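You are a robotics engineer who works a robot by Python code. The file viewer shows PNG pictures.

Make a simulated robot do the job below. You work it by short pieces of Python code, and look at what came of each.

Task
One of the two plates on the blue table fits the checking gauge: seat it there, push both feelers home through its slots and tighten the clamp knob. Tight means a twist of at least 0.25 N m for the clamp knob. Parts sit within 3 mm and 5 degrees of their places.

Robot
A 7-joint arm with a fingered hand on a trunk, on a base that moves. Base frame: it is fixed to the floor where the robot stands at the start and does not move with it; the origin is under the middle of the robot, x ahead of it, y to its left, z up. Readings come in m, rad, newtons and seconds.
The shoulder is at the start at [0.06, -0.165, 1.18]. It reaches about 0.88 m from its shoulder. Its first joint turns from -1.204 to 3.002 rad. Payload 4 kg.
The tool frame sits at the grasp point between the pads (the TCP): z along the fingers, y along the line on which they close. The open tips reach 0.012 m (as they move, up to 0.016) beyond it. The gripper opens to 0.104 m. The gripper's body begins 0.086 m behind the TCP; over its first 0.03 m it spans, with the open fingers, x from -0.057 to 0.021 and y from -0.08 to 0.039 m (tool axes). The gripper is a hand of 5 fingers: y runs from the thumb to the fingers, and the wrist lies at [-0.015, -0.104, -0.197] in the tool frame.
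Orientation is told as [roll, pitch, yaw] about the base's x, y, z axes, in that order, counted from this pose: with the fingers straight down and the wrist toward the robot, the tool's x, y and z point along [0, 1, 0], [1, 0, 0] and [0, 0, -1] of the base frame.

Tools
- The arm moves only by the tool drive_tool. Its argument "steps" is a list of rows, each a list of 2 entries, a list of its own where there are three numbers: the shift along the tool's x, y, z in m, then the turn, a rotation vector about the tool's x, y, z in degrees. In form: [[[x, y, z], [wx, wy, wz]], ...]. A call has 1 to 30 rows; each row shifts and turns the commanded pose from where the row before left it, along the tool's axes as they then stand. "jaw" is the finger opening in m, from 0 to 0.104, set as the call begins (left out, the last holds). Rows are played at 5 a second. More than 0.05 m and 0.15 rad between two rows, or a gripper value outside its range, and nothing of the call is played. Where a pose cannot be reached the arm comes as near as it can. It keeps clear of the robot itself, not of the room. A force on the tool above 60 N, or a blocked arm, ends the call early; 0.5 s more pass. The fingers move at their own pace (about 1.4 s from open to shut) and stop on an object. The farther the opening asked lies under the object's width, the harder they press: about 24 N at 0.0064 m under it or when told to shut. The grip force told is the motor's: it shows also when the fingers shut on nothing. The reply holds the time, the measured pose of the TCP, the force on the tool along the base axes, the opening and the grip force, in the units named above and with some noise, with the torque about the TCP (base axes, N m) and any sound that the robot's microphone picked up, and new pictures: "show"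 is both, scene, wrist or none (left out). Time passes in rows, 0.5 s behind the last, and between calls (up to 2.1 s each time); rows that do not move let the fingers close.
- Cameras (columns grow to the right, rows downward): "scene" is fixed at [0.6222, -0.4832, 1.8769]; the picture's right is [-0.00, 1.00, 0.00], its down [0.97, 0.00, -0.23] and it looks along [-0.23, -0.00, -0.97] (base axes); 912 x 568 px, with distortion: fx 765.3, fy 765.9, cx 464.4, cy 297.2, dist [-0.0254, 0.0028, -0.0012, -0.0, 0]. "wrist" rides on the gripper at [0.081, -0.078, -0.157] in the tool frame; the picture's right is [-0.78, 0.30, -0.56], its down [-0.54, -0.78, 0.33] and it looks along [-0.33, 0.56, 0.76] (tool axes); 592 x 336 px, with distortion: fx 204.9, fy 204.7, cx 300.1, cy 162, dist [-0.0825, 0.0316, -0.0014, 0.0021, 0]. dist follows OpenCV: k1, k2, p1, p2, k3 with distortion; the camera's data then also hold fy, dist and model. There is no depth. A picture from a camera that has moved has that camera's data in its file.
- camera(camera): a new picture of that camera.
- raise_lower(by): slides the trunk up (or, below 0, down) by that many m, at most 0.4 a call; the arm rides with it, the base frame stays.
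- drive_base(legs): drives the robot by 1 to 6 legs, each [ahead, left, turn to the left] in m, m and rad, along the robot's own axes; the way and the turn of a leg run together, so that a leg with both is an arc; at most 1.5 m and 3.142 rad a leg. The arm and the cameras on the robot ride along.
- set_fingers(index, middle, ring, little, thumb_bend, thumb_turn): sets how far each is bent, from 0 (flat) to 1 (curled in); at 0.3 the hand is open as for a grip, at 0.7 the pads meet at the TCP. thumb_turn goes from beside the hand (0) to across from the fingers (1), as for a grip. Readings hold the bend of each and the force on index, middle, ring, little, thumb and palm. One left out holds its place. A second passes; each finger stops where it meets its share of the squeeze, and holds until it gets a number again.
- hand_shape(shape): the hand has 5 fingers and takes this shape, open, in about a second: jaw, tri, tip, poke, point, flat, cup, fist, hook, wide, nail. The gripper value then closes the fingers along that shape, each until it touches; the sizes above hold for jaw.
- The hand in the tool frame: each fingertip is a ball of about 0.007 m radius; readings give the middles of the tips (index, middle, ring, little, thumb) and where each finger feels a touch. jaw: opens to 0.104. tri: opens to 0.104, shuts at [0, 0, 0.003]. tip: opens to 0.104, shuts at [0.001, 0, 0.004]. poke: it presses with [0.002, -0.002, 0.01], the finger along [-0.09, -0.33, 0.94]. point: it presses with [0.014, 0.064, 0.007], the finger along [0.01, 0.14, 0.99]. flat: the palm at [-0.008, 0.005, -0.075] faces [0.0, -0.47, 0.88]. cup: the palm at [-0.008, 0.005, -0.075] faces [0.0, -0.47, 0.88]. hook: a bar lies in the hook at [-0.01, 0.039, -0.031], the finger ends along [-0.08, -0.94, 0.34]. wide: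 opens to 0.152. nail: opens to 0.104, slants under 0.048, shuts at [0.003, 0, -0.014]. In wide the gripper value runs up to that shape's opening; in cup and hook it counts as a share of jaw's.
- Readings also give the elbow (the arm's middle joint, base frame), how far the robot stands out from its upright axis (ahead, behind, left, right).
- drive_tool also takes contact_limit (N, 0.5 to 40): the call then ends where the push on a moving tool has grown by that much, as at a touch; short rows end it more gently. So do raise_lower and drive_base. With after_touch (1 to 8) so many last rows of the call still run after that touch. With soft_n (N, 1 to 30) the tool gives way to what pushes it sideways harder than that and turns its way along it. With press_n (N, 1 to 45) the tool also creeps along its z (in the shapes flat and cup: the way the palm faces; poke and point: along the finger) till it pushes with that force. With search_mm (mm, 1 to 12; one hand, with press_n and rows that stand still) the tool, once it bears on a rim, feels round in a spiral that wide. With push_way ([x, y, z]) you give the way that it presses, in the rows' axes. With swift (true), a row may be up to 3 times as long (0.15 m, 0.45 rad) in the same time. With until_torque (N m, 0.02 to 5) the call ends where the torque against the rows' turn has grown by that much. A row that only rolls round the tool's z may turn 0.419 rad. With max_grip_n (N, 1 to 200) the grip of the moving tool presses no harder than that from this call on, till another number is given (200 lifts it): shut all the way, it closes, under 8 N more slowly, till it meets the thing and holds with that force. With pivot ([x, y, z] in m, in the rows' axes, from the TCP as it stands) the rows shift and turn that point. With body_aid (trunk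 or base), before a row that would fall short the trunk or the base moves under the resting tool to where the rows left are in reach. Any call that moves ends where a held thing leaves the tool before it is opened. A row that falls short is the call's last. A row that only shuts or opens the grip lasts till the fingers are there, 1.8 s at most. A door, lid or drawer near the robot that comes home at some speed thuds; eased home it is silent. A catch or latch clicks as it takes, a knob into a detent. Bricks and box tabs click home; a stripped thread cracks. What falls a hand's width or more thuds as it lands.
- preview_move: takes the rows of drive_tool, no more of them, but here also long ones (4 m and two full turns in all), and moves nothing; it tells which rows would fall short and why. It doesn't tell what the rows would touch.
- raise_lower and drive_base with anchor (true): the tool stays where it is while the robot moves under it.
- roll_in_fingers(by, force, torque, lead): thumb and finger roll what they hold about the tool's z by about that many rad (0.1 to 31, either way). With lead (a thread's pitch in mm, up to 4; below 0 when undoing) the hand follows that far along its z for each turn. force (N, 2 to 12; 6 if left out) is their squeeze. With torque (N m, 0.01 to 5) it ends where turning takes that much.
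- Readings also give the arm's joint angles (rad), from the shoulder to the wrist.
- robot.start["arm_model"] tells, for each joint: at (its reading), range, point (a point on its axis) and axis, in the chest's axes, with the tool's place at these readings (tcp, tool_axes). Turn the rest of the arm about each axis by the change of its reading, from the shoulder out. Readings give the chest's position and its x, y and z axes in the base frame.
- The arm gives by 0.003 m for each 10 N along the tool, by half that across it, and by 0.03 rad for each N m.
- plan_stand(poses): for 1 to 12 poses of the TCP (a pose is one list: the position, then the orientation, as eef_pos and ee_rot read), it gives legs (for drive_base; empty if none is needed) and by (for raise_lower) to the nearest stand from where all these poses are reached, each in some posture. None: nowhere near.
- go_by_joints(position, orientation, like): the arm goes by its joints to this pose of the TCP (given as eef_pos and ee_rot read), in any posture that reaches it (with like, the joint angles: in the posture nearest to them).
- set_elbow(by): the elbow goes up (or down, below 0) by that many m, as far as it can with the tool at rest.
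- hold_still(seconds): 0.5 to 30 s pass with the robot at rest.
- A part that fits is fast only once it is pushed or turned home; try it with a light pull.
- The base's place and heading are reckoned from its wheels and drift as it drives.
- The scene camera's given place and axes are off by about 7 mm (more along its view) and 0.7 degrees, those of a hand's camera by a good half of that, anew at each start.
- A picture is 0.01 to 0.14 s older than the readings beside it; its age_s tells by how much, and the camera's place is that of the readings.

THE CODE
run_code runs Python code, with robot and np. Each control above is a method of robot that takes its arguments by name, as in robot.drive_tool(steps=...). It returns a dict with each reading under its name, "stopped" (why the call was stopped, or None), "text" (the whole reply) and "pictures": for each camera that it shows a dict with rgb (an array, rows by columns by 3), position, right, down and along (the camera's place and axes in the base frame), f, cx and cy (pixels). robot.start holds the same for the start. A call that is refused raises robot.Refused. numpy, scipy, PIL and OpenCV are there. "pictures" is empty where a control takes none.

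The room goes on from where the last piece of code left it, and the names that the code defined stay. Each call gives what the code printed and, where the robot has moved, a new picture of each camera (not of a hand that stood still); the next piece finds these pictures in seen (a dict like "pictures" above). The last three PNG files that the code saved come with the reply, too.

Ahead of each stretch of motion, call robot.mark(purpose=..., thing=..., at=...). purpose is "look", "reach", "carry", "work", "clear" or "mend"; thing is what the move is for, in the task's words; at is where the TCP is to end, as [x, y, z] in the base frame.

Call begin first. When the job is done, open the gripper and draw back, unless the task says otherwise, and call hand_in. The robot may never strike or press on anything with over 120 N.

Request:
begin()

```text
The code runs in /workdir/runs/start0.
clock: 0.0
eef_pos: [0.2871, -0.4029, 1.1041]
ee_rot: [0.001, -0.002, 0.0]
contact_force: [0.2, -0.6, -0.5]
ft_torque: [-0.01, -0.01, -0.01]
grip_width: 0.1037
grip_force: 0.0
shape: jaw
bend: [0.3, 0.3, 0.3, 0.3, 0.3, 0.97]
finger forces: [0.0, 0.2, 0.0, 0.0, 0.0, 0.1]
fingertips: [[0.0057, 0.0584, 0.0028], [-0.0116, 0.0585, 0.0037], [-0.0269, 0.0592, 0.0005], [-0.0427, 0.0571, -0.0193], [0.0003, -0.0587, 0.0014]]
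joint angles: [-0.358, 1.056, 1.3, 2.316, 1.524, -1.925, 0.258]
elbow: [0.0126, -0.4699, 1.0372]
trunk travel left (down, up): [-0.675, 0.235]
robot x, y, heading: [-0.0019, 0.0013, -0.0]
stands out: [0.363, 0.24, 0.24, 0.539]
chest position: [0.0003, -0.0047, 1.1793]
chest axes: [[1.0, 0.0, -0.0004], [0.0, 1.0, 0.0039], [0.0004, -0.0039, 1.0]]
at 0 s; pictures: scene, wrist
```

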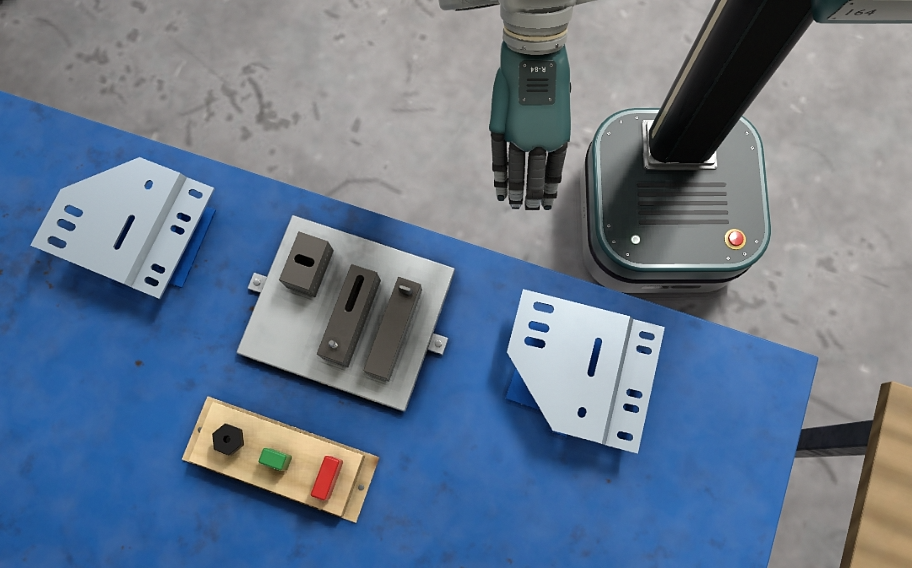

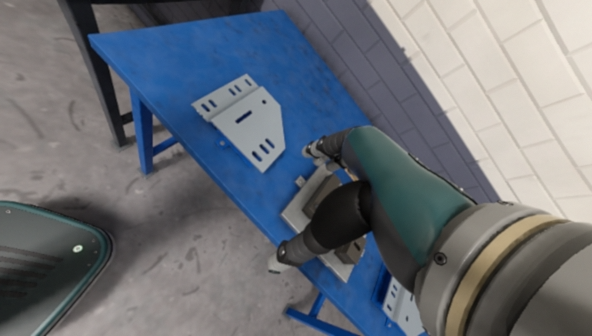

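```python
from PIL import Image
import cv2, json
st=robot.start
print(st.keys())
for k,v in st.items():
    if k not in('pictures','text'): print(k,v)
for c,p in st['pictures'].items():
    print(c,{k:v for k,v in p.items() if k!='rgb'})
S0=st['pictures']['scene']; W0=st['pictures']['wrist']
def crop(img,x0,y0,x1,y1,s,name):
    a=img[y0:y1,x0:x1]
    b=cv2.resize(a,None,fx=s,fy=s,interpolation=cv2.INTER_CUBIC)
    Image.fromarray(b).save(name); return b
crop(S0['rgb'],220,195,470,425,4.5,'g.png')
crop(S0['rgb'],490,275,680,465,5,'pa.png')
crop(S0['rgb'],20,140,230,320,5,'pb.png')
```

```text
dict_keys(['stopped', 'text', 'clock', 'eef_pos', 'ee_rot', 'contact_force', 'ft_torque', 'grip_width', 'grip_force', 'shape', 'bend', 'finger forces', 'fingertips', 'joint angles', 'elbow', 'trunk travel left (down, up)', 'robot x, y, heading', 'stands out', 'chest position', 'chest axes', 'pictures', 'arm_model'])
stopped None
clock 0.0
eef_pos [0.2871, -0.4029, 1.1041]
ee_rot [0.001, -0.002, 0.0]
contact_force [0.2, -0.6, -0.5]
ft_torque [-0.01, -0.01, -0.01]
grip_width 0.1037
grip_force 0.0
shape jaw
bend [0.3, 0.3, 0.3, 0.3, 0.3, 0.97]
finger forces [0.0, 0.2, 0.0, 0.0, 0.0, 0.1]
fingertips [[0.0057, 0.0584, 0.0028], [-0.0116, 0.0585, 0.0037], [-0.0269, 0.0592, 0.0005], [-0.0427, 0.0571, -0.0193], [0.0003, -0.0587, 0.0014]]
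joint angles [-0.358, 1.056, 1.3, 2.316, 1.524, -1.925, 0.258]
elbow [0.0126, -0.4699, 1.0372]
trunk travel left (down, up) [-0.675, 0.235]
robot x, y, heading [-0.0019, 0.0013, -0.0]
stands out [0.363, 0.24, 0.24, 0.539]
chest position [0.0003, -0.0047, 1.1793]
chest axes [[1.0, 0.0, -0.0004], [0.0, 1.0, 0.0039], [0.0004, -0.0039, 1.0]]
arm_model {'at': [-0.35744, 1.05523, 1.30062, 2.31658, 1.52455, -1.92423, 0.25779], 'range': [[-1.15192, 2.96706], [-0.40143, 2.56563], [-2.56563, 2.56563], [0.03491, 2.51327], [-2.86234, 2.86234], [-2.00713, 2.00713], [-3.00197, 3.00197]], 'point': [[0.0595, -0.0904, 0.0003], [0.0595, -0.1604, 0.0006], [0.0419, -0.2493, -0.0462], [0.0118, -0.4663, -0.1415], [0.0695, -0.4605, -0.0547], [0.1817, -0.4072, 0.1239], [0.2148, -0.4075, 0.08]], 'axis': [[0.0, -1.0, 0.0039], [-0.9369, 0.0014, 0.3495], [-0.1723, -0.8718, -0.4585], [-0.8217, -0.1295, 0.555], [0.5159, 0.2446, 0.821], [0.2037, -0.9659, 0.1598], [0.602, -0.0051, -0.7985]], 'slides': [False, False, False, False, False, False, False], 'tcp': [0.2862, -0.3935, -0.0734], 'tool_axes': [[-0.0002, 1.0, -0.0065], [1.0, 0.0002, 0.0003], [0.0003, -0.0065, -1.0]]}
scene {'position': array([ 0.6222, -0.4832,  1.8769]), 'right': array([-0.0048,  1.    ,  0.    ]), 'down': array([ 0.9738,  0.0047, -0.2273]), 'along': array([-0.2272, -0.0011, -0.9738]), 'f': 765.3, 'cx': 464.4, 'cy': 297.2, 'fy': 765.9, 'dist': array([-0.0254,  0.0028, -0.0012, -0.    ,  0.    ]), 'model': 'radial', 'age_s': 0.106}
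wrist {'position': array([ 0.2089, -0.3216,  1.2607]), 'right': array([ 0.2964, -0.7772,  0.555 ]), 'down': array([-0.7779, -0.5336, -0.3318]), 'along': array([ 0.5541, -0.3334, -0.7628]), 'f': 204.9, 'cx': 300.1, 'cy': 162.0, 'fy': 204.7, 'dist': array([-0.0825,  0.0316, -0.0014,  0.0021,  0.    ]), 'model': 'radial', 'age_s': 0.12}
at 0 s; pictures: g.png, pa.png, pb.png
```

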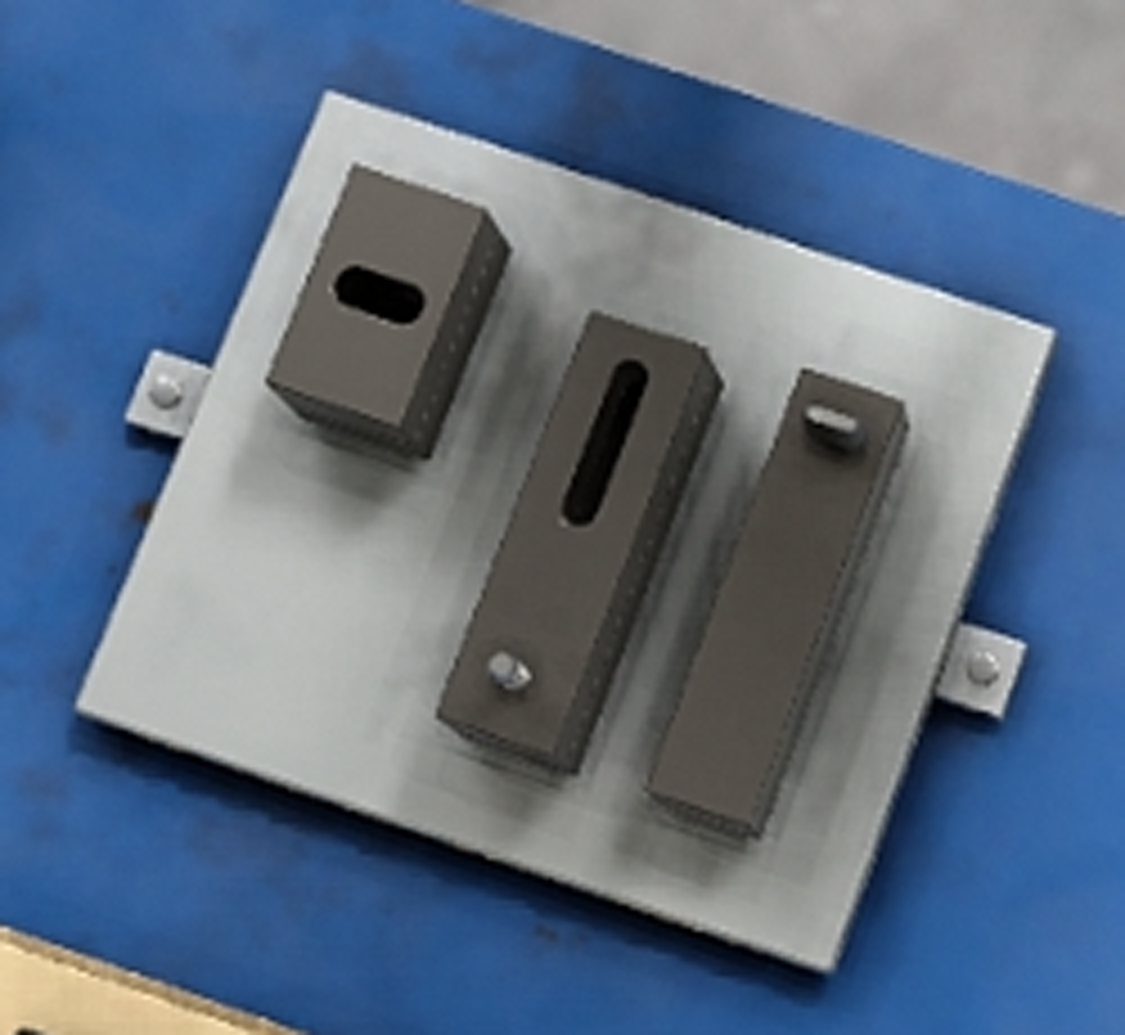

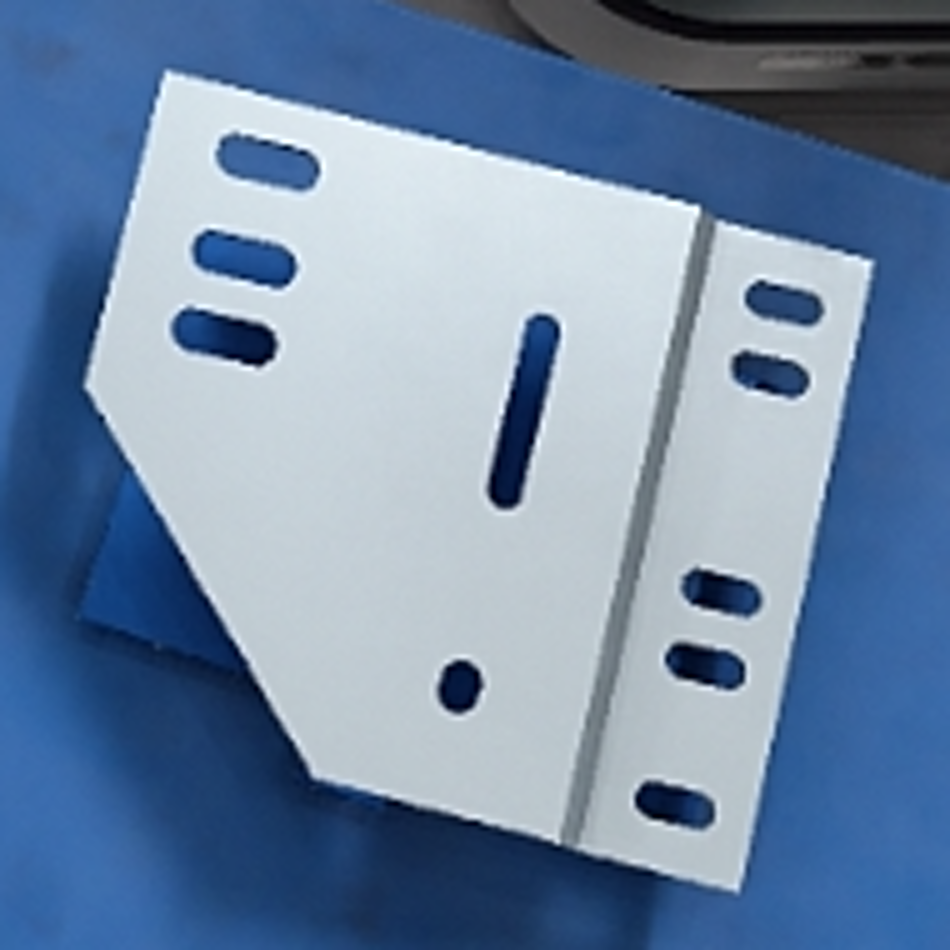

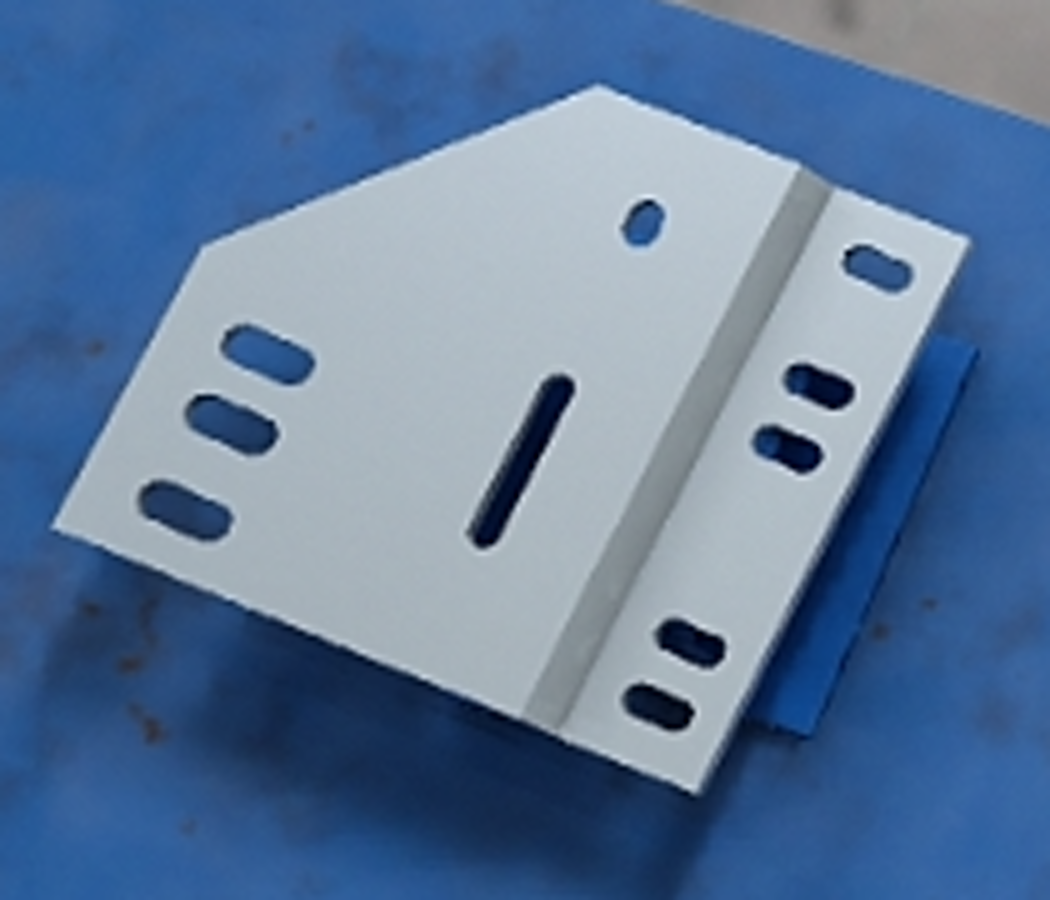

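```python
def avgpic(cam,n=8):
    ps=[]
    for i in range(n):
        r=robot.camera(camera=cam)
        p=r['pictures'][cam]; ps.append(p['rgb'].astype(np.float32))
    q=dict(p); q['rgb']=np.clip(np.mean(ps,0),0,255).astype(np.uint8); q['f32']=np.mean(ps,0)
    return q,r
S0,r=avgpic('scene',10); print(r['text'])
W0,r=avgpic('wrist',10)
crop(S0['rgb'],170,385,390,535,5,'t.png')
crop(W0['rgb'],170,50,430,336,4,'w.png')
crop(S0['rgb'],220,195,470,425,4.5,'g.png')
```

```text
taken
at 0 s; pictures: t.png, w.png, g.png
```

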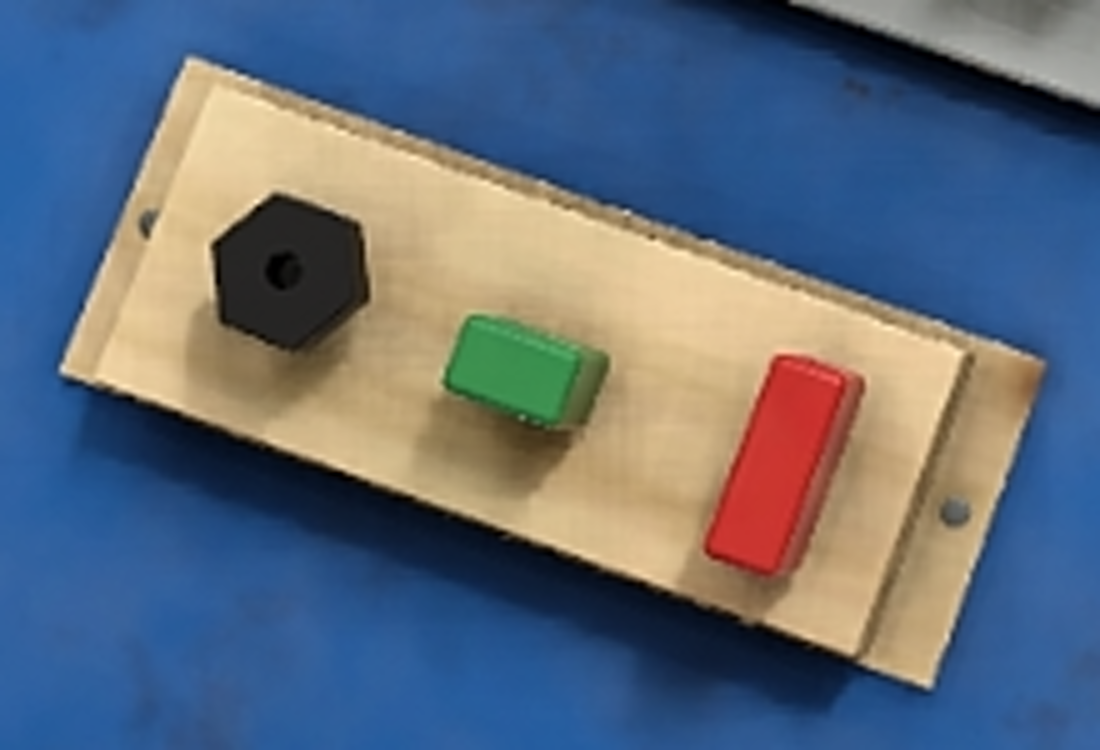

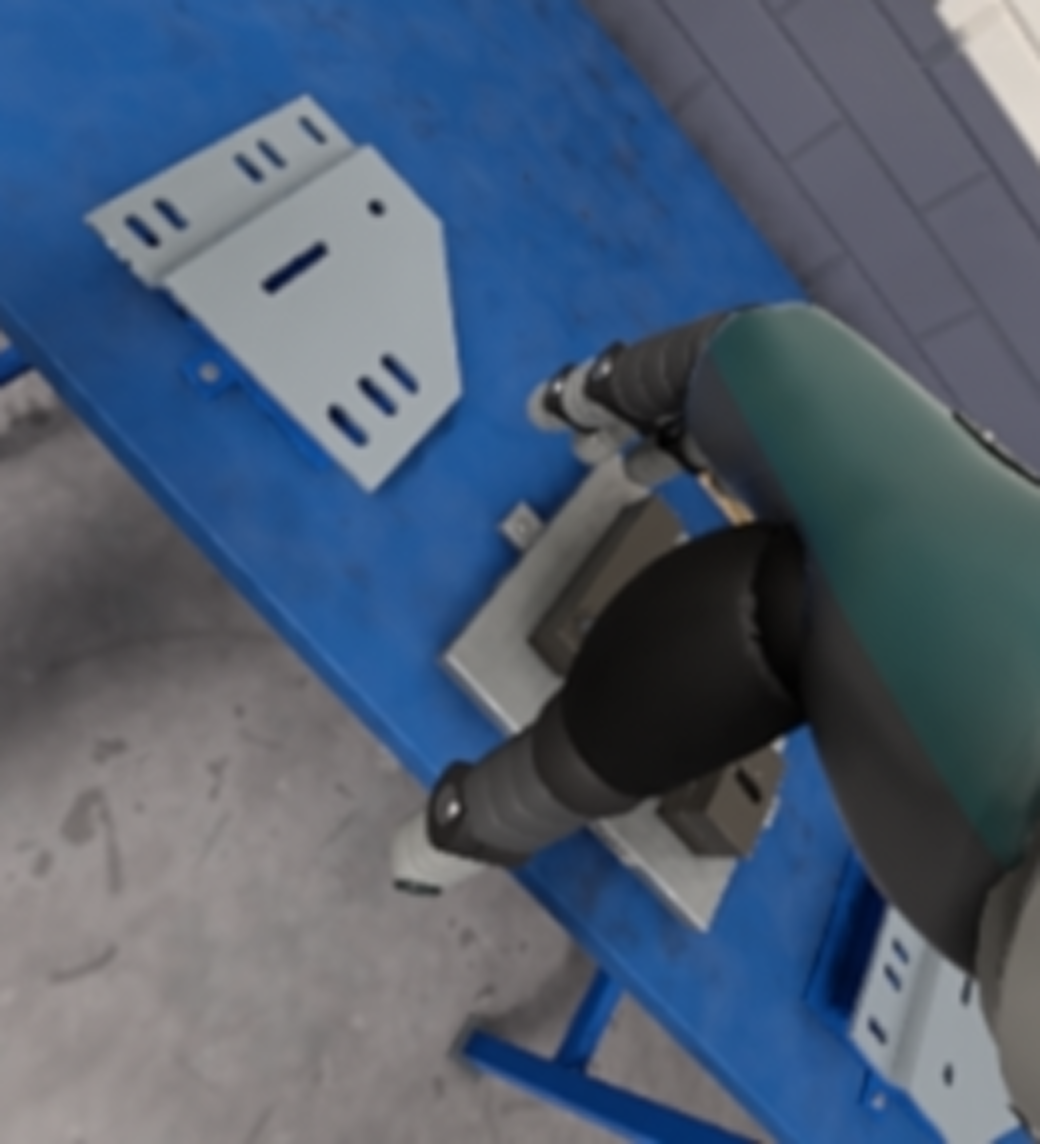

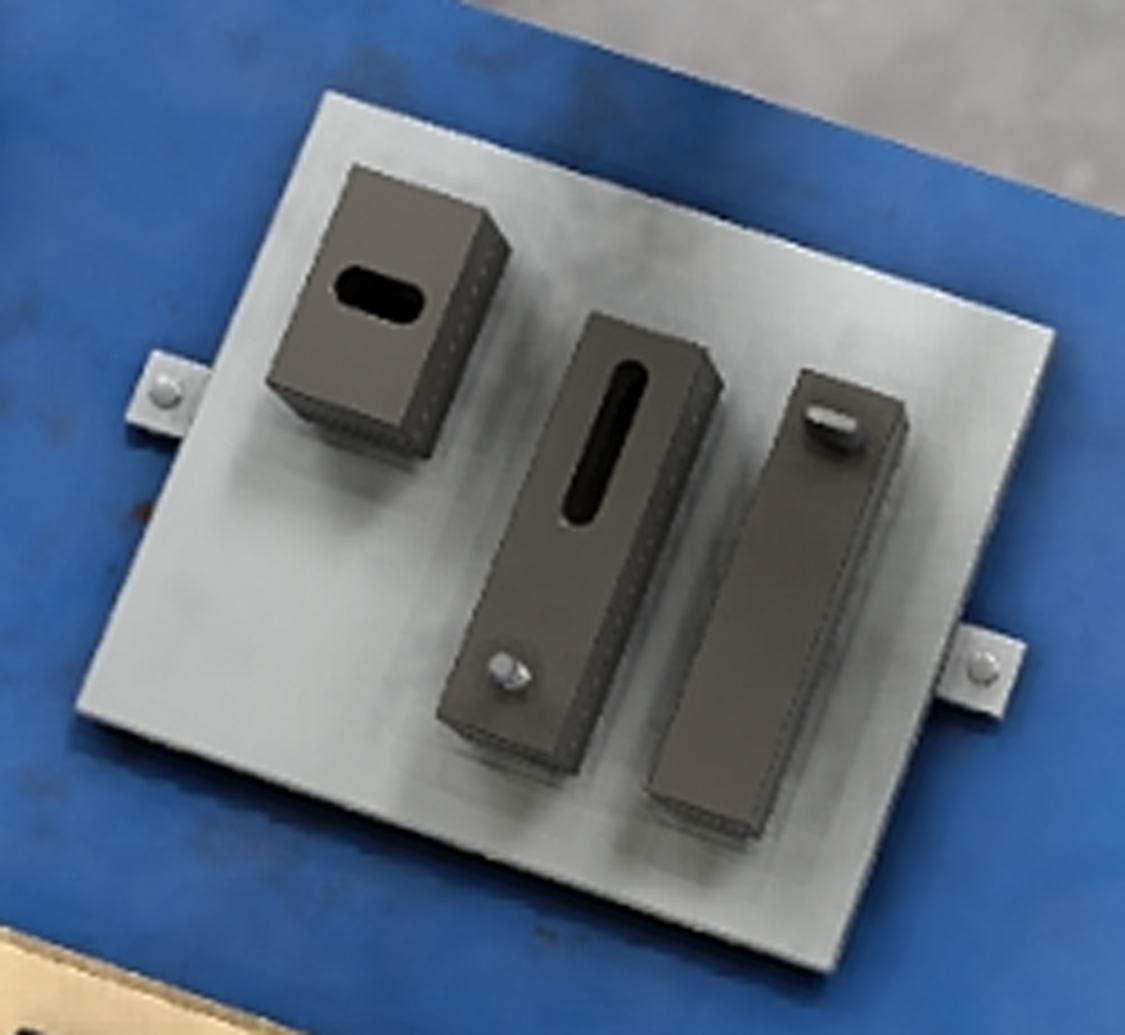

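```python
from scipy.spatial.transform import Rotation as Rot
from scipy.optimize import least_squares
np.set_printoptions(precision=4,suppress=True,linewidth=150)
def K(c): return np.array([[c['f'],0,c['cx']],[0,c['fy'],c['cy']],[0,0,1.]])
def Rc(c):
    M=np.array([c['right'],c['down'],c['along']],float)
    u,s,vt=np.linalg.svd(M); return u@vt
def ray(c,uv):
    p=cv2.undistortPointsIter(np.array([[uv]],float),K(c),np.array(c['dist'],float),None,None,(3,100,1e-10))[0,0]
    d=Rc(c).T@np.array([p[0],p[1],1]); return d/np.linalg.norm(d)
def proj(c,P):
    P=np.atleast_2d(np.array(P,float)); q=(P-np.array(c['position']))@Rc(c).T
    x=q[:,0]/q[:,2];y=q[:,1]/q[:,2]; k1,k2,p1,p2,k3=c['dist']; r2=x*x+y*y
    rr=1+k1*r2+k2*r2*r2+k3*r2**3
    xd=x*rr+2*p1*x*y+p2*(r2+2*x*x); yd=y*rr+p1*(r2+2*y*y)+2*p2*x*y
    return np.c_[xd*c['f']+c['cx'],yd*c['fy']+c['cy']]
def onz(c,uv,z):
    d=ray(c,uv); o=np.array(c['position']); return o+d*(z-o[2])/d[2]
def tri(obs):
    A=np.zeros((3,3));b=np.zeros(3)
    for c,uv in obs:
        d=ray(c,uv);M=np.eye(3)-np.outer(d,d);A+=M;b+=M@np.array(c['position'])
    P=np.linalg.solve(A,b)
    return P,[np.round(proj(c,P)[0]-uv,1) for c,uv in obs]
def un(x0,y0,s): return lambda u,v:np.array([x0+(u+.5)/s-.5,y0+(v+.5)/s-.5])
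pa=un(490,275,5); w=un(170,50,4); g=un(220,195,4.5); t=un(170,385,5); pb=un(20,140,5)
prs={'c_tl':(pa(166,70),w(372,492)),'c_l':(pa(84,386),w(463,392)),'c_bl':(pa(313,778),w(443,222)),'c_br':(pa(741,892),w(307,94)),'c_tr':(pa(875,262),w(83,218)),
'hole':(pa(460,686),w(376,207)),'long':(pa(524,411),w(296,268)),'s1':(pa(268,162),w(348,425)),'s2':(pa(245,260),w(378,396)),'s3':(pa(224,337),w(400,374)),
'f1':(pa(784,303),w(143,231)),'f2':(pa(770,375),w(171,214)),'f5':(pa(675,805),w(313,130)),
'bend_t':(pa(701,206),w(160,285)),'bend_b':(pa(560,843),w(373,146)),
'g_tr':(g(1056,330),w(444,657)),'g_tl':(g(328,91),w(706,928)),'g_bolt':(g(982,665),w(522,527)),'g_slot':(g(379,294),w(749,787)),
'tab':(np.array([818,357.]),np.array([88,35.]))}
for k,(a,b) in prs.items(): print(k,*tri([(S0,a),(W0,b)]))
```

```text
c_tl [ 0.3871 -0.4078  0.9175] [array([0.9, 0.4]), array([0.4, 0.5])]
c_l [ 0.4691 -0.4293  0.9148] [array([1. , 0.4]), array([0.4, 0.5])]
c_bl [ 0.5666 -0.374   0.9121] [array([0., 0.]), array([0., 0.])]
c_br [ 0.5938 -0.2678  0.9017] [array([-1.3, -0.1]), array([-0.5, -0.6])]
c_tr [ 0.4341 -0.2276  0.9059] [array([-1.9,  0.1]), array([-1.1, -1. ])]
hole [ 0.5437 -0.337   0.9121] [array([-0.2, -0. ]), array([-0.1, -0.1])]
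long [ 0.4743 -0.3197  0.9143] [array([-0.7, -0.1]), array([-0.3, -0.3])]
s1 [ 0.4111 -0.3822  0.9176] [array([0.7, 0.2]), array([0.3, 0.4])]
s2 [ 0.4362 -0.3886  0.9155] [array([0.5, 0.2]), array([0.2, 0.2])]
s3 [ 0.456  -0.3939  0.9141] [array([0.7, 0.2]), array([0.3, 0.3])]
f1 [ 0.4452 -0.2517  0.9081] [array([-1.5, -0. ]), array([-0.8, -0.7])]
f2 [ 0.4637 -0.2559  0.9065] [array([-1.5, -0. ]), array([-0.8, -0.7])]
f5 [ 0.5724 -0.2833  0.9023] [array([-1. , -0.1]), array([-0.4, -0.4])]
bend_t [ 0.4212 -0.2736  0.9151] [array([-1.5, -0.1]), array([-0.8, -0.8])]
bend_b [ 0.5821 -0.3149  0.912 ] [array([-1.5, -0.2]), array([-0.6, -0.7])]
g_tr [ 0.3487 -0.4955  0.8711] [array([2. , 1.4]), array([0.9, 1.3])]
g_tl [ 0.2765 -0.7197  0.8684] [array([2.7, 4. ]), array([1.4, 2.8])]
g_bolt [ 0.4492 -0.5173  0.8614] [array([1.8, 1.1]), array([0.7, 0.9])]
g_slot [ 0.3518 -0.6918  0.9102] [array([2.6, 3.2]), array([1.3, 2.1])]
tab [ 0.4669 -0.0113  0.856 ] [array([-4. ,  1.5]), array([-4.4, -2.8])]
at 0 s; pictures: none, as the robot has not moved
```

```python
def ortho(c,z,cen,yaw,half=(0.15,0.15),res=0.0003,name=None,grid=0.02,img=None):
    # image right = local v (left of yaw dir), image down = local u (yaw dir)
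    u=np.array([np.cos(yaw),np.sin(yaw),0]);v=np.array([-np.sin(yaw),np.cos(yaw),0])
    us=np.arange(-half[0],half[0],res);vs=np.arange(-half[1],half[1],res)
    U,V=np.meshgrid(us,vs,indexing='ij')
    P=np.array([cen[0],cen[1],z])+U[...,None]*u+V[...,None]*v
    uv=proj(c,P.reshape(-1,3)).reshape(U.shape+(2,)).astype(np.float32)
    o=cv2.remap(c['rgb'] if img is None else img,uv[...,0],uv[...,1],cv2.INTER_CUBIC)
    if grid:
        o2=o.copy()
        for k in np.arange(-0.4,0.4001,grid):
            i=int(round((k+half[0])/res));j=int(round((k+half[1])/res))
            if 0<=i<o.shape[0]: cv2.line(o2,(0,i),(o.shape[1],i),(255,255,0),1);cv2.putText(o,'%d'%round(k*1000),(2,i-2),0,0.4,(255,60,60),1)
            if 0<=j<o.shape[1]: cv2.line(o2,(j,0),(j,o.shape[0]),(255,255,0),1);cv2.putText(o,'%d'%round(k*1000),(j+2,12),0,0.4,(255,60,60),1)
        o=cv2.addWeighted(o,0.75,o2,0.25,0)
    if name: Image.fromarray(o).save(name)
    return o
z=0.913
a=onz(S0,pa(701,206),z);b=onz(S0,pa(560,843),z);yawA=np.arctan2(*(b-a)[[1,0]]);print(np.degrees(yawA))
a=onz(S0,g(591,312),z);b=onz(S0,g(437,716),z);yawG=np.arctan2(*(b-a)[[1,0]]);print(np.degrees(yawG))
LA=onz(S0,pa(524,411),z);LG=onz(S0,g(605,443),0.911);print(LA,LG)
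ortho(S0,z,LA,yawA,(0.15,0.16),name='a.png');ortho(S0,0.911,LG,yawG,(0.15,0.16),name='g.png');
ortho(S0,0.85,LG,yawG,(0.35,0.55),res=0.001,name='all.png',grid=0.05);
```

```text
-14.559788908870802
-18.24459539143159
[ 0.4743 -0.3186  0.913 ] [ 0.392  -0.6276  0.911 ]
at 0 s; pictures: a.png, g.png, all.png
```

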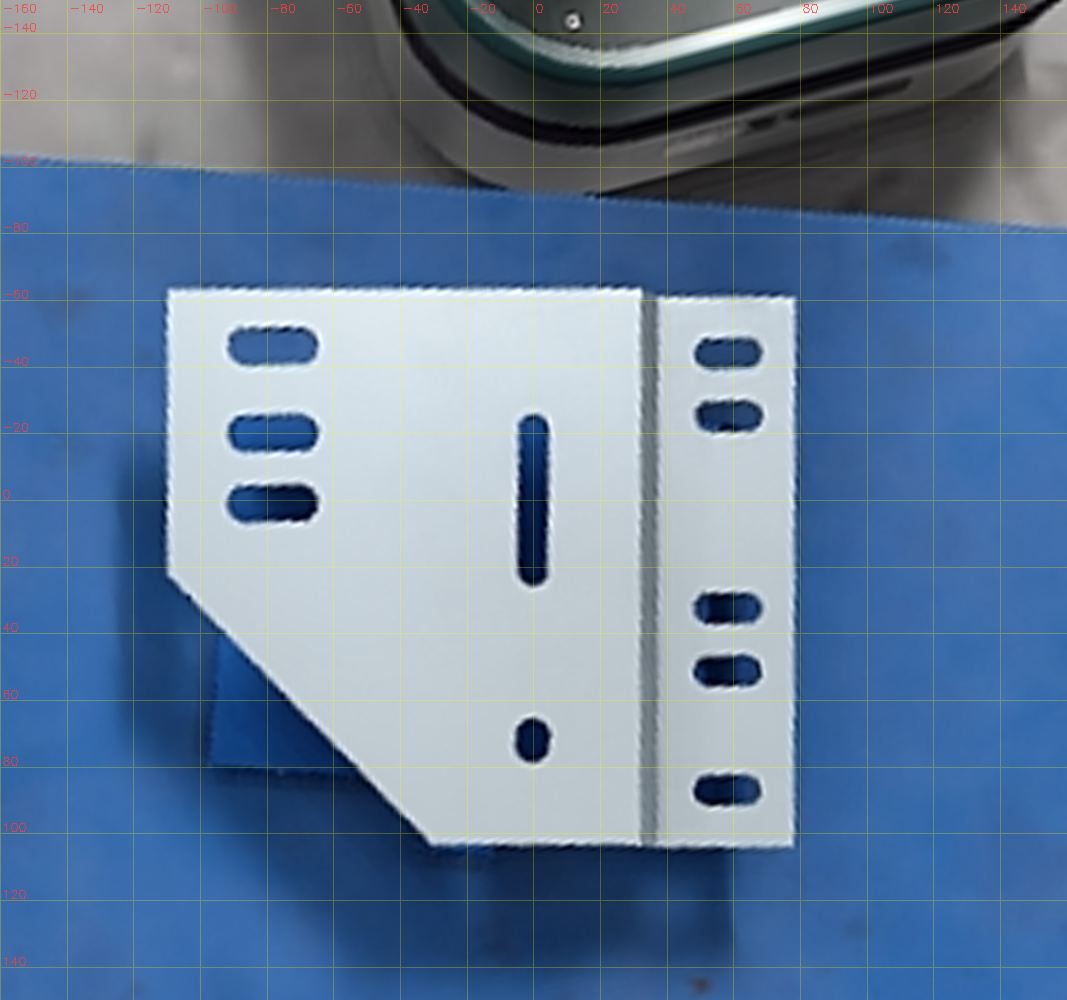

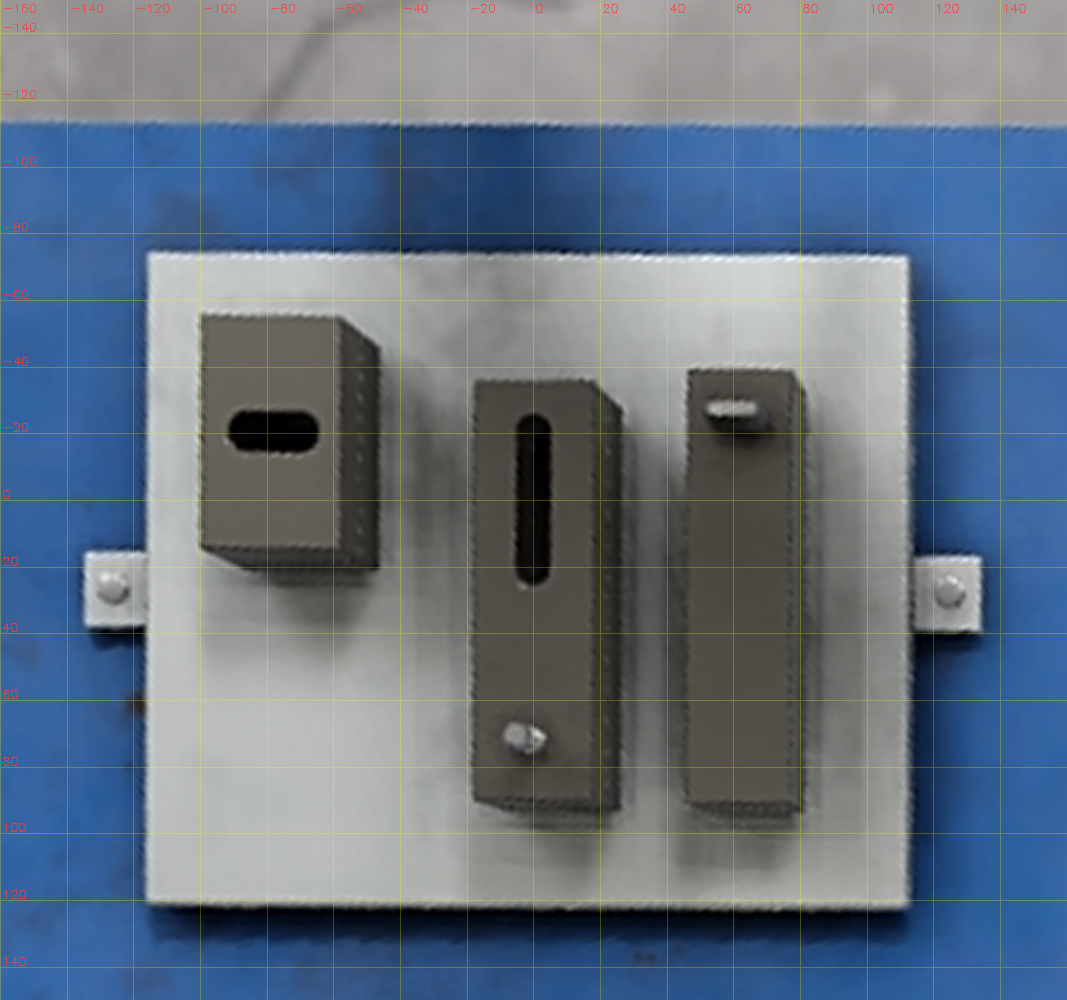

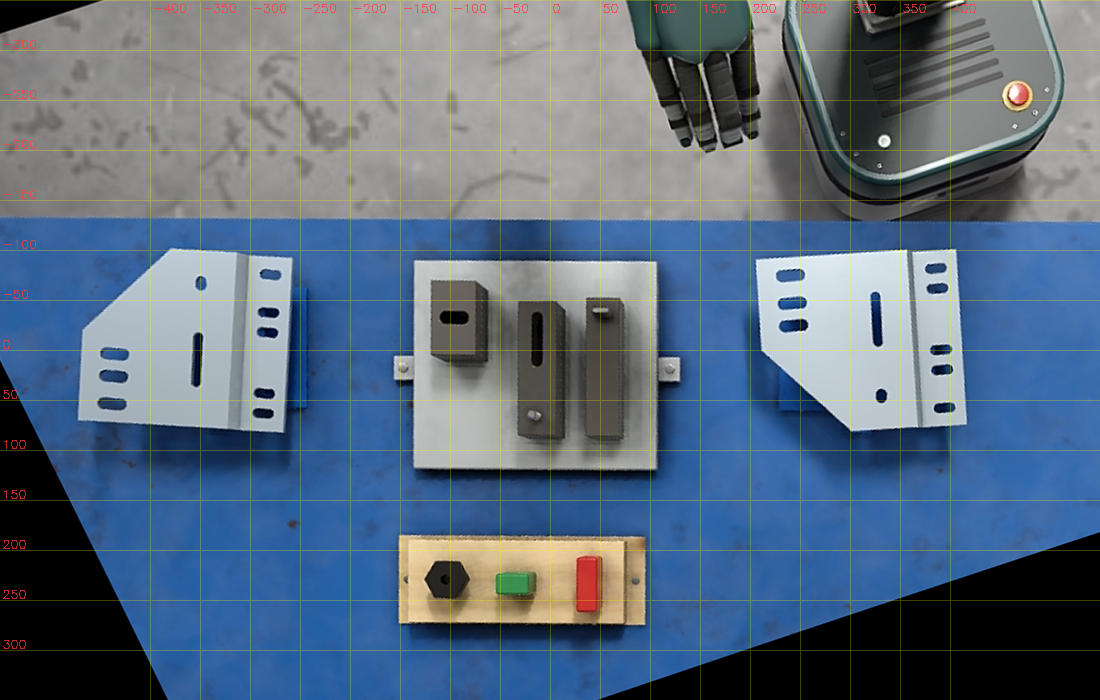

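```python
AM=st['arm_model']
R0=np.array([[0,1,0],[1,0,0],[0,0,-1.]]).T
def rpy2R(r): return Rot.from_euler('xyz',r).as_matrix()@R0
def R2rpy(R):
    import warnings
    with warnings.catch_warnings():
        warnings.simplefilter('ignore'); return Rot.from_matrix(R@R0.T).as_euler('xyz')
qa=np.array(AM['at']);AX=np.array(AM['axis']);AX/=np.linalg.norm(AX,axis=1)[:,None];PT=np.array(AM['point']);RG=np.array(AM['range'])
TA=np.array(AM['tool_axes']).T
def fk(q,full=False):
    R=np.eye(3);p=np.zeros(3);pts=[]
    for i in range(7):
        pts.append(R@PT[i]+p)
        Ri=Rot.from_rotvec(AX[i]*(q[i]-qa[i])).as_matrix()
        p=p+R@(PT[i]-Ri@PT[i]);R=R@Ri
    out=(R@np.array(AM['tcp'])+p,R@TA)
    return out+(pts,) if full else out
def ik(P,R,chest,head,q0,w=0.02):
    C=Rot.from_euler('z',head).as_matrix();Pc=C.T@(np.array(P)-chest);Rc_=C.T@R
    def f(q):
        p,r=fk(q);return np.r_[(p-Pc)*10,Rot.from_matrix(r@Rc_.T).as_rotvec()*3,w*(q-q0)]
    s=least_squares(f,np.clip(q0,RG[:,0]+.03,RG[:,1]-.03),bounds=(RG[:,0]+.02,RG[:,1]-.02))
    return s.x,np.linalg.norm(s.fun[:6])
def uv_(yaw): return np.array([np.cos(yaw),np.sin(yaw),0]),np.array([-np.sin(yaw),np.cos(yaw),0])
Z=np.array([0,0,1.])
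def palmup(yaw,down=0):
    u,v=uv_(yaw);z=u*np.cos(down)-Z*np.sin(down);x=-v;return np.array([x,np.cross(z,x),z]).T
def topdown(yaw): return Rot.from_euler('z',yaw).as_matrix()@R0
uA,vA=uv_(yawA);uG,vG=uv_(yawG)
print(np.linalg.norm(PT[3]-PT[1]),np.linalg.norm(PT[5]-PT[3]))
gA=LA-0.048*uA-0.02*vA; gG=LG-0.048*uG-0.02*vG
rng=np.random.default_rng(0)
for dz in (0,0.1,0.2):
  for nm,P,R in(('pre',gA-0.08*uA,palmup(yawA)),('A',gA,palmup(yawA)),('G',gG,palmup(yawG))):
    sols=[]
    for k in range(12):
        q0=qa.copy() if k<2 else rng.uniform(RG[:,0],RG[:,1])
        if k==0:q0[6]=2.8
        if k==1:q0[6]=-2.8
        q,e=ik(P,R,np.array([0,-0.005,1.18+dz]),0,q0,0.002)
        if e<0.01: sols.append(q)
    print(dz,nm,len(sols))
    for q in sols[:4]: print('   ',np.round(q,2),np.round(fk(q,True)[2][3]+[0,0,1.18+dz],2))
crop(W0['rgb'],240,100,592,336,3,'w.png');crop(S0['rgb'],460,0,620,230,4,'h.png');
```

```text
0.34065012843091663 0.32061812175858057
0 pre 0
0 A 4
    [-0.26 -0.09  0.46  2.46  0.2  -1.28  2.98] [-0.01 -0.14  0.85]
    [-0.43  0.34  0.28  2.46  0.17 -1.19 -2.79] [-0.05 -0.28  0.88]
    [ 0.54  1.54 -1.28  2.46 -0.09 -1.13 -1.37] [ 0.08 -0.5   1.16]
    [-0.58  1.11  0.03  2.46  0.01 -1.11 -1.89] [-0.01 -0.47  1.04]
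0 G 11
    [-0.32  0.43  1.12  1.83  0.99 -1.21  2.62] [-0.03 -0.32  0.89]
    [ 0.56  0.23  1.59  1.83 -2.8   1.79 -1.23] [ 0.23 -0.26  0.9 ]
    [ 1.84  0.66  2.16  1.83 -0.84 -1.42  0.68] [ 0.31 -0.38  1.24]
    [ 0.87  0.27  1.77  1.83  0.02 -1.85  1.59] [ 0.3  -0.27  0.97]
0.1 pre 7
    [-0.57 -0.38  0.53  2.35  0.43 -0.84  2.61] [-0.1  -0.04  1.  ]
    [-0.75  0.05  0.27  2.35  0.1  -0.71 -2.98] [-0.16 -0.18  1.02]
    [-0.67 -0.19  0.4   2.35 -2.84  0.76 -0.24] [-0.13 -0.1   1.01]
    [ 2.62  1.9   2.55  2.35 -0.57 -1.12 -1.34] [ 0.01 -0.48  1.17]
0.1 A 11
    [-0.33 -0.24  0.5   2.22  0.27 -0.93  2.77] [-0.03 -0.09  0.96]
    [-0.48  0.13  0.26  2.22  0.11 -0.85 -2.98] [-0.08 -0.21  0.97]
    [-0.26 -0.35  0.6   2.22 -2.84  0.97 -0.53] [-0.01 -0.06  0.96]
    [ 0.83  1.34 -1.83  2.22  2.79  1.13  2.02] [ 0.13 -0.49  1.21]
0.1 G 9
    [-0.29  0.33  1.05  1.63  1.01 -1.02  2.4 ] [-0.02 -0.29  0.98]
    [-1.13  1.    0.59  1.63  1.11 -0.08 -2.98] [-0.09 -0.45  1.19]
    [ 2.95  1.4   2.02  1.63 -1.21 -0.65  0.03] [ 0.08 -0.5   1.32]
    [ 1.8   1.99 -2.55  1.63 -1.23 -0.12 -0.48] [-0.06 -0.48  1.24]
0.2 pre 9
    [-0.53 -0.38  0.56  2.02  0.61 -0.59  2.36] [-0.09 -0.04  1.1 ]
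    [-0.7   0.03  0.22  2.02  0.04 -0.43 -2.98] [-0.14 -0.18  1.11]
    [-0.53 -0.38  0.56  2.02  0.61 -0.59  2.36] [-0.09 -0.04  1.1 ]
    [-0.73  0.45 -0.07  2.02  2.6   0.55  1.09] [-0.13 -0.31  1.14]
0.2 A 11
    [-0.27 -0.34  0.62  1.91  0.45 -0.69  2.43] [-0.01 -0.06  1.06]
    [-0.47  0.1   0.22  1.91  0.06 -0.55 -2.98] [-0.08 -0.2   1.07]
    [-0.24 -0.38  0.67  1.91  0.47 -0.71  2.36] [-0.   -0.05  1.07]
    [-0.24  0.97 -0.67  1.91  2.61  0.85  1.69] [ 0.03 -0.44  1.18]
0.2 G 12
    [-0.22  0.29  1.01  1.33  1.11 -0.85  2.09] [ 0.   -0.28  1.07]
    [-0.76  1.02  0.11  1.33  0.96  0.12 -2.87] [-0.05 -0.45  1.24]
    [ 0.78  1.42 -2.19  1.34 -1.23 -0.72  0.08] [ 0.1  -0.49  1.33]
    [ 0.44  1.44 -1.78  1.34 -1.27 -0.67  0.05] [ 0.08 -0.5   1.32]
at 0 s; pictures: w.png, h.png
```

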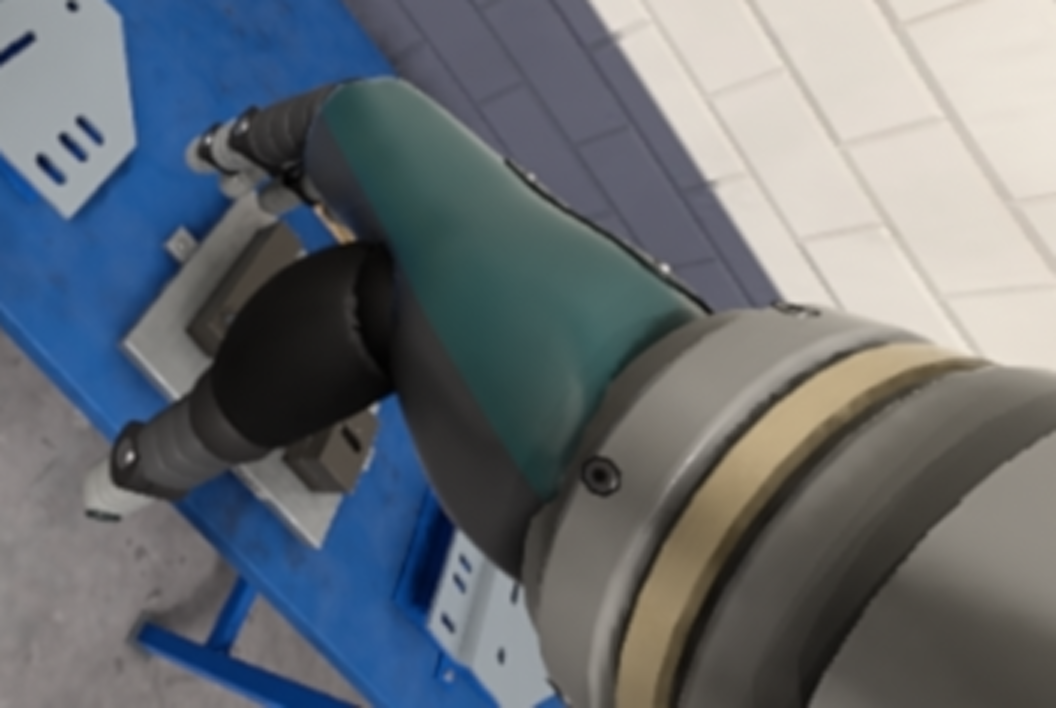

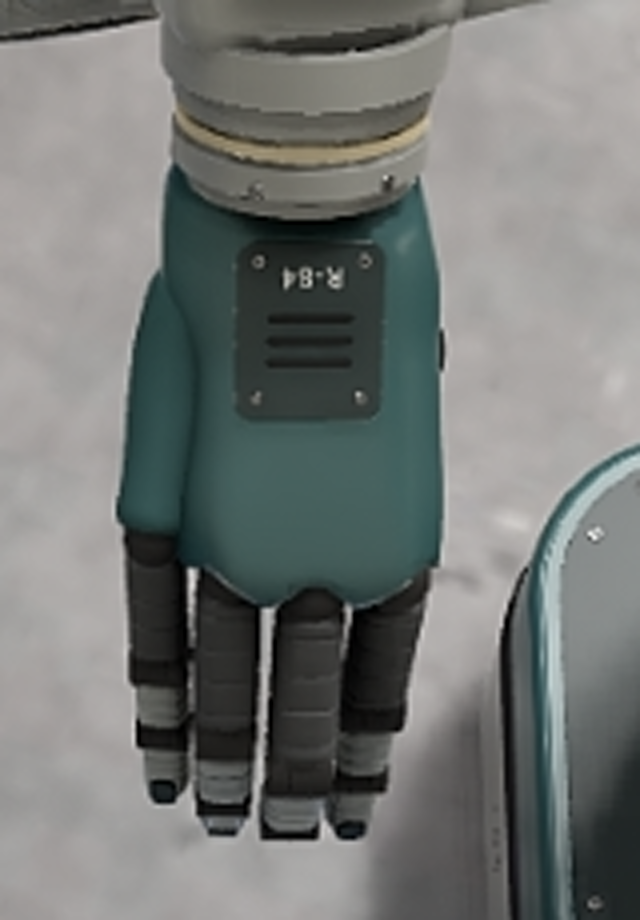

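```python
def ik_el(P,R,chest,head,q0,sw):
    # sw: elbow swivel: 0 = down, + = outward (right)
    C=Rot.from_euler('z',head).as_matrix();Pc=C.T@(np.array(P)-chest);Rc_=C.T@R
    def f(q):
        p,r,pts=fk(q,True);a=pts[5]-pts[1];a/=np.linalg.norm(a);e=pts[3]-pts[1];e-=a*(a@e)
        d=-Z+a*a[2];d/=np.linalg.norm(d);o=np.cross(d,a)
        ang=np.arctan2(e@o,e@d)
        return np.r_[(p-Pc)*10,Rot.from_matrix(r@Rc_.T).as_rotvec()*3,(ang-sw+np.pi)%(2*np.pi)-np.pi]
    s=least_squares(f,q0);return s.x,np.linalg.norm(s.fun)
gA=LA-0.050*uA-0.035*vA; gG=LG-0.050*uG-0.035*vG
for dz in (0.08,0.2):
  for nm,P,R in(('pre',gA-0.05*uA,palmup(yawA)),('A',gA,palmup(yawA)),('mid',(gA+gG)/2+0.04*Z,palmup(yawA)),('G',gG,palmup(yawG))):
    print(dz,nm);q=np.array([-0.5,0.1,0.3,2.2,0.1,-0.8,-3.0])
    for sw in np.radians([-20,0,20,40,60,80,100]):
        q,e=ik_el(P,R,np.array([0,-0.005,1.18+dz]),0,q,sw)
        print('   ',int(np.degrees(sw)),np.round(q,2),round(e,3),np.round(fk(q,True)[2][3]+[0,0,1.18+dz],2))
```

```text
0.08 pre
    -20 [-0.21 -0.57  0.86  2.36  0.47 -1.12 -3.99] 0.0 [0.01 0.01 0.97]
    0 [-0.44 -0.33  0.6   2.36  0.41 -0.98 -3.64] 0.0 [-0.06 -0.06  0.96]
    20 [-0.6  -0.06  0.41  2.36  0.28 -0.86 -3.25] 0.0 [-0.12 -0.15  0.97]
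    40 [-0.7   0.24  0.27  2.36  0.09 -0.8  -2.81] 0.0 [-0.14 -0.25  1.  ]
    59 [-0.77  0.54  0.14  2.36 -0.12 -0.8  -2.35] 0.0 [-0.13 -0.34  1.04]
    80 [-0.8   0.86  0.01  2.36 -0.3  -0.87 -1.91] 0.0 [-0.09 -0.42  1.09]
    100 [-0.74  1.17 -0.2   2.36 -0.42 -0.99 -1.53] 0.0 [-0.02 -0.47  1.15]
0.08 A
    -20 [-0.13 -0.45  0.77  2.27  0.35 -1.11 -3.86] 0.0 [ 0.03 -0.03  0.95]
    0 [-0.32 -0.21  0.54  2.27  0.3  -1.01 -3.5 ] 0.0 [-0.03 -0.1   0.94]
    20 [-0.46  0.07  0.36  2.27  0.21 -0.92 -3.12] 0.0 [-0.07 -0.19  0.95]
    40 [-0.55  0.36  0.22  2.27  0.09 -0.87 -2.71] 0.0 [-0.09 -0.29  0.98]
    59 [-0.6   0.67  0.07  2.27 -0.06 -0.87 -2.29] 0.0 [-0.07 -0.37  1.03]
    80 [-0.59  0.97 -0.1   2.27 -0.19 -0.91 -1.87] 0.0 [-0.03 -0.44  1.09]
    100 [-0.41  1.27 -0.43  2.27 -0.29 -0.99 -1.49] 0.0 [ 0.03 -0.48  1.16]
0.08 mid
    -20 [ 0.26 -0.15  1.33  2.12  0.53 -1.58 -4.14] 0.0 [ 0.15 -0.13  0.93]
    0 [-0.02 -0.05  1.12  2.12  0.66 -1.4  -3.88] 0.0 [ 0.06 -0.16  0.92]
    20 [-0.28  0.1   0.94  2.12  0.75 -1.2  -3.64] 0.0 [-0.02 -0.21  0.93]
    40 [-0.51  0.3   0.8   2.12  0.79 -0.98 -3.38] 0.0 [-0.08 -0.27  0.97]
    59 [-0.72  0.52  0.7   2.12  0.76 -0.76 -3.09] 0.0 [-0.12 -0.34  1.03]
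    80 [-0.95  0.75  0.65  2.12  0.6  -0.56 -2.69] 0.0 [-0.13 -0.4   1.11]
    100 [-1.23  0.98  0.68  2.12  0.21 -0.43 -2.08] 0.0 [-0.1  -0.45  1.19]
0.08 G
    -20 [ 0.31  0.21  1.53  1.63  0.57 -1.53 -4.33] 0.0 [ 0.16 -0.25  0.95]
    0 [ 0.06  0.24  1.34  1.63  0.78 -1.36 -4.13] 0.0 [ 0.08 -0.26  0.94]
    20 [-0.19  0.32  1.16  1.63  0.95 -1.16 -3.95] 0.0 [ 0.01 -0.29  0.95]
    40 [-0.42  0.43  1.    1.63  1.11 -0.94 -3.8 ] 0.0 [-0.05 -0.32  0.98]
    59 [-0.65  0.58  0.86  1.63  1.25 -0.7  -3.66] 0.0 [-0.1  -0.36  1.03]
    80 [-0.87  0.75  0.76  1.63  1.37 -0.45 -3.53] 0.0 [-0.11 -0.4   1.1 ]
    100 [-1.12  0.94  0.69  1.63  1.5  -0.19 -3.42] 0.0 [-0.11 -0.44  1.16]
0.2 pre
    -20 [-0.23 -0.54  0.9   1.98  0.67 -0.82 -4.25] 0.0 [0.   0.   1.09]
    0 [-0.44 -0.33  0.6   1.98  0.58 -0.64 -3.89] 0.0 [-0.06 -0.06  1.08]
    20 [-0.57 -0.08  0.37  1.98  0.34 -0.51 -3.39] 0.0 [-0.11 -0.14  1.09]
    40 [-0.65  0.19  0.17  1.98 -0.06 -0.46 -2.74] 0.0 [-0.13 -0.23  1.1 ]
    59 [-0.67  0.48 -0.03  1.98 -0.42 -0.54 -2.13] 0.0 [-0.11 -0.32  1.13]
    80 [-0.62  0.76 -0.27  1.98 -0.62 -0.69 -1.68] 0.0 [-0.07 -0.39  1.17]
    100 [-0.43  1.01 -0.62  1.98 -0.68 -0.87 -1.34] 0.0 [-0.   -0.44  1.2 ]
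0.2 A
    -20 [-0.16 -0.43  0.81  1.9   0.54 -0.78 -4.09] 0.0 [ 0.02 -0.03  1.07]
    0 [-0.34 -0.22  0.54  1.9   0.43 -0.65 -3.69] 0.0 [-0.04 -0.1   1.06]
    20 [-0.46  0.03  0.31  1.9   0.21 -0.55 -3.2 ] 0.0 [-0.07 -0.18  1.07]
    40 [-0.51  0.3   0.11  1.9  -0.09 -0.53 -2.63] 0.0 [-0.08 -0.26  1.09]
    59 [-0.51  0.58 -0.11  1.9  -0.35 -0.6  -2.09] 0.0 [-0.06 -0.35  1.12]
    80 [-0.43  0.85 -0.38  1.9  -0.5  -0.72 -1.66] 0.0 [-0.02 -0.41  1.16]
    100 [-0.15  1.07 -0.82  1.9  -0.56 -0.87 -1.3 ] 0.0 [ 0.05 -0.45  1.21]
0.2 mid
    -20 [ 0.19 -0.21  1.38  1.82  0.63 -1.28 -4.38] 0.0 [ 0.13 -0.11  1.05]
    0 [-0.06 -0.13  1.11  1.82  0.75 -1.1  -4.15] 0.0 [ 0.05 -0.14  1.04]
    20 [-0.29  0.02  0.87  1.82  0.82 -0.9  -3.91] 0.0 [-0.02 -0.18  1.05]
    40 [-0.47  0.21  0.67  1.82  0.84 -0.69 -3.65] 0.0 [-0.08 -0.24  1.08]
    59 [-0.63  0.43  0.49  1.82  0.75 -0.49 -3.29] 0.0 [-0.11 -0.31  1.12]
    80 [-0.75  0.68  0.34  1.82  0.39 -0.33 -2.68] 0.0 [-0.11 -0.38  1.18]
    100 [-0.85  0.94  0.18  1.82 -0.29 -0.31 -1.75] 0.0 [-0.08 -0.44  1.24]
0.2 G
    -20 [ 0.26  0.19  1.59  1.29  0.66 -1.26 -4.58] 0.0 [ 0.14 -0.25  1.06]
    0 [ 0.05  0.22  1.34  1.29  0.87 -1.11 -4.41] 0.0 [ 0.08 -0.25  1.05]
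    20 [-0.15  0.29  1.11  1.29  1.07 -0.93 -4.27] 0.0 [ 0.02 -0.27  1.06]
    40 [-0.33  0.4   0.88  1.29  1.27 -0.73 -4.16] 0.0 [-0.03 -0.31  1.09]
    59 [-0.49  0.54  0.67  1.29  1.49 -0.52 -4.09] 0.0 [-0.06 -0.35  1.12]
    80 [-0.62  0.71  0.46  1.29  1.8  -0.31 -4.13] 0.0 [-0.07 -0.39  1.17]
    100 [-0.72  0.9   0.26  1.29  2.69 -0.13 -4.75] 0.0 [-0.06 -0.43  1.21]
at 0 s; pictures: none, as the robot has not moved
```

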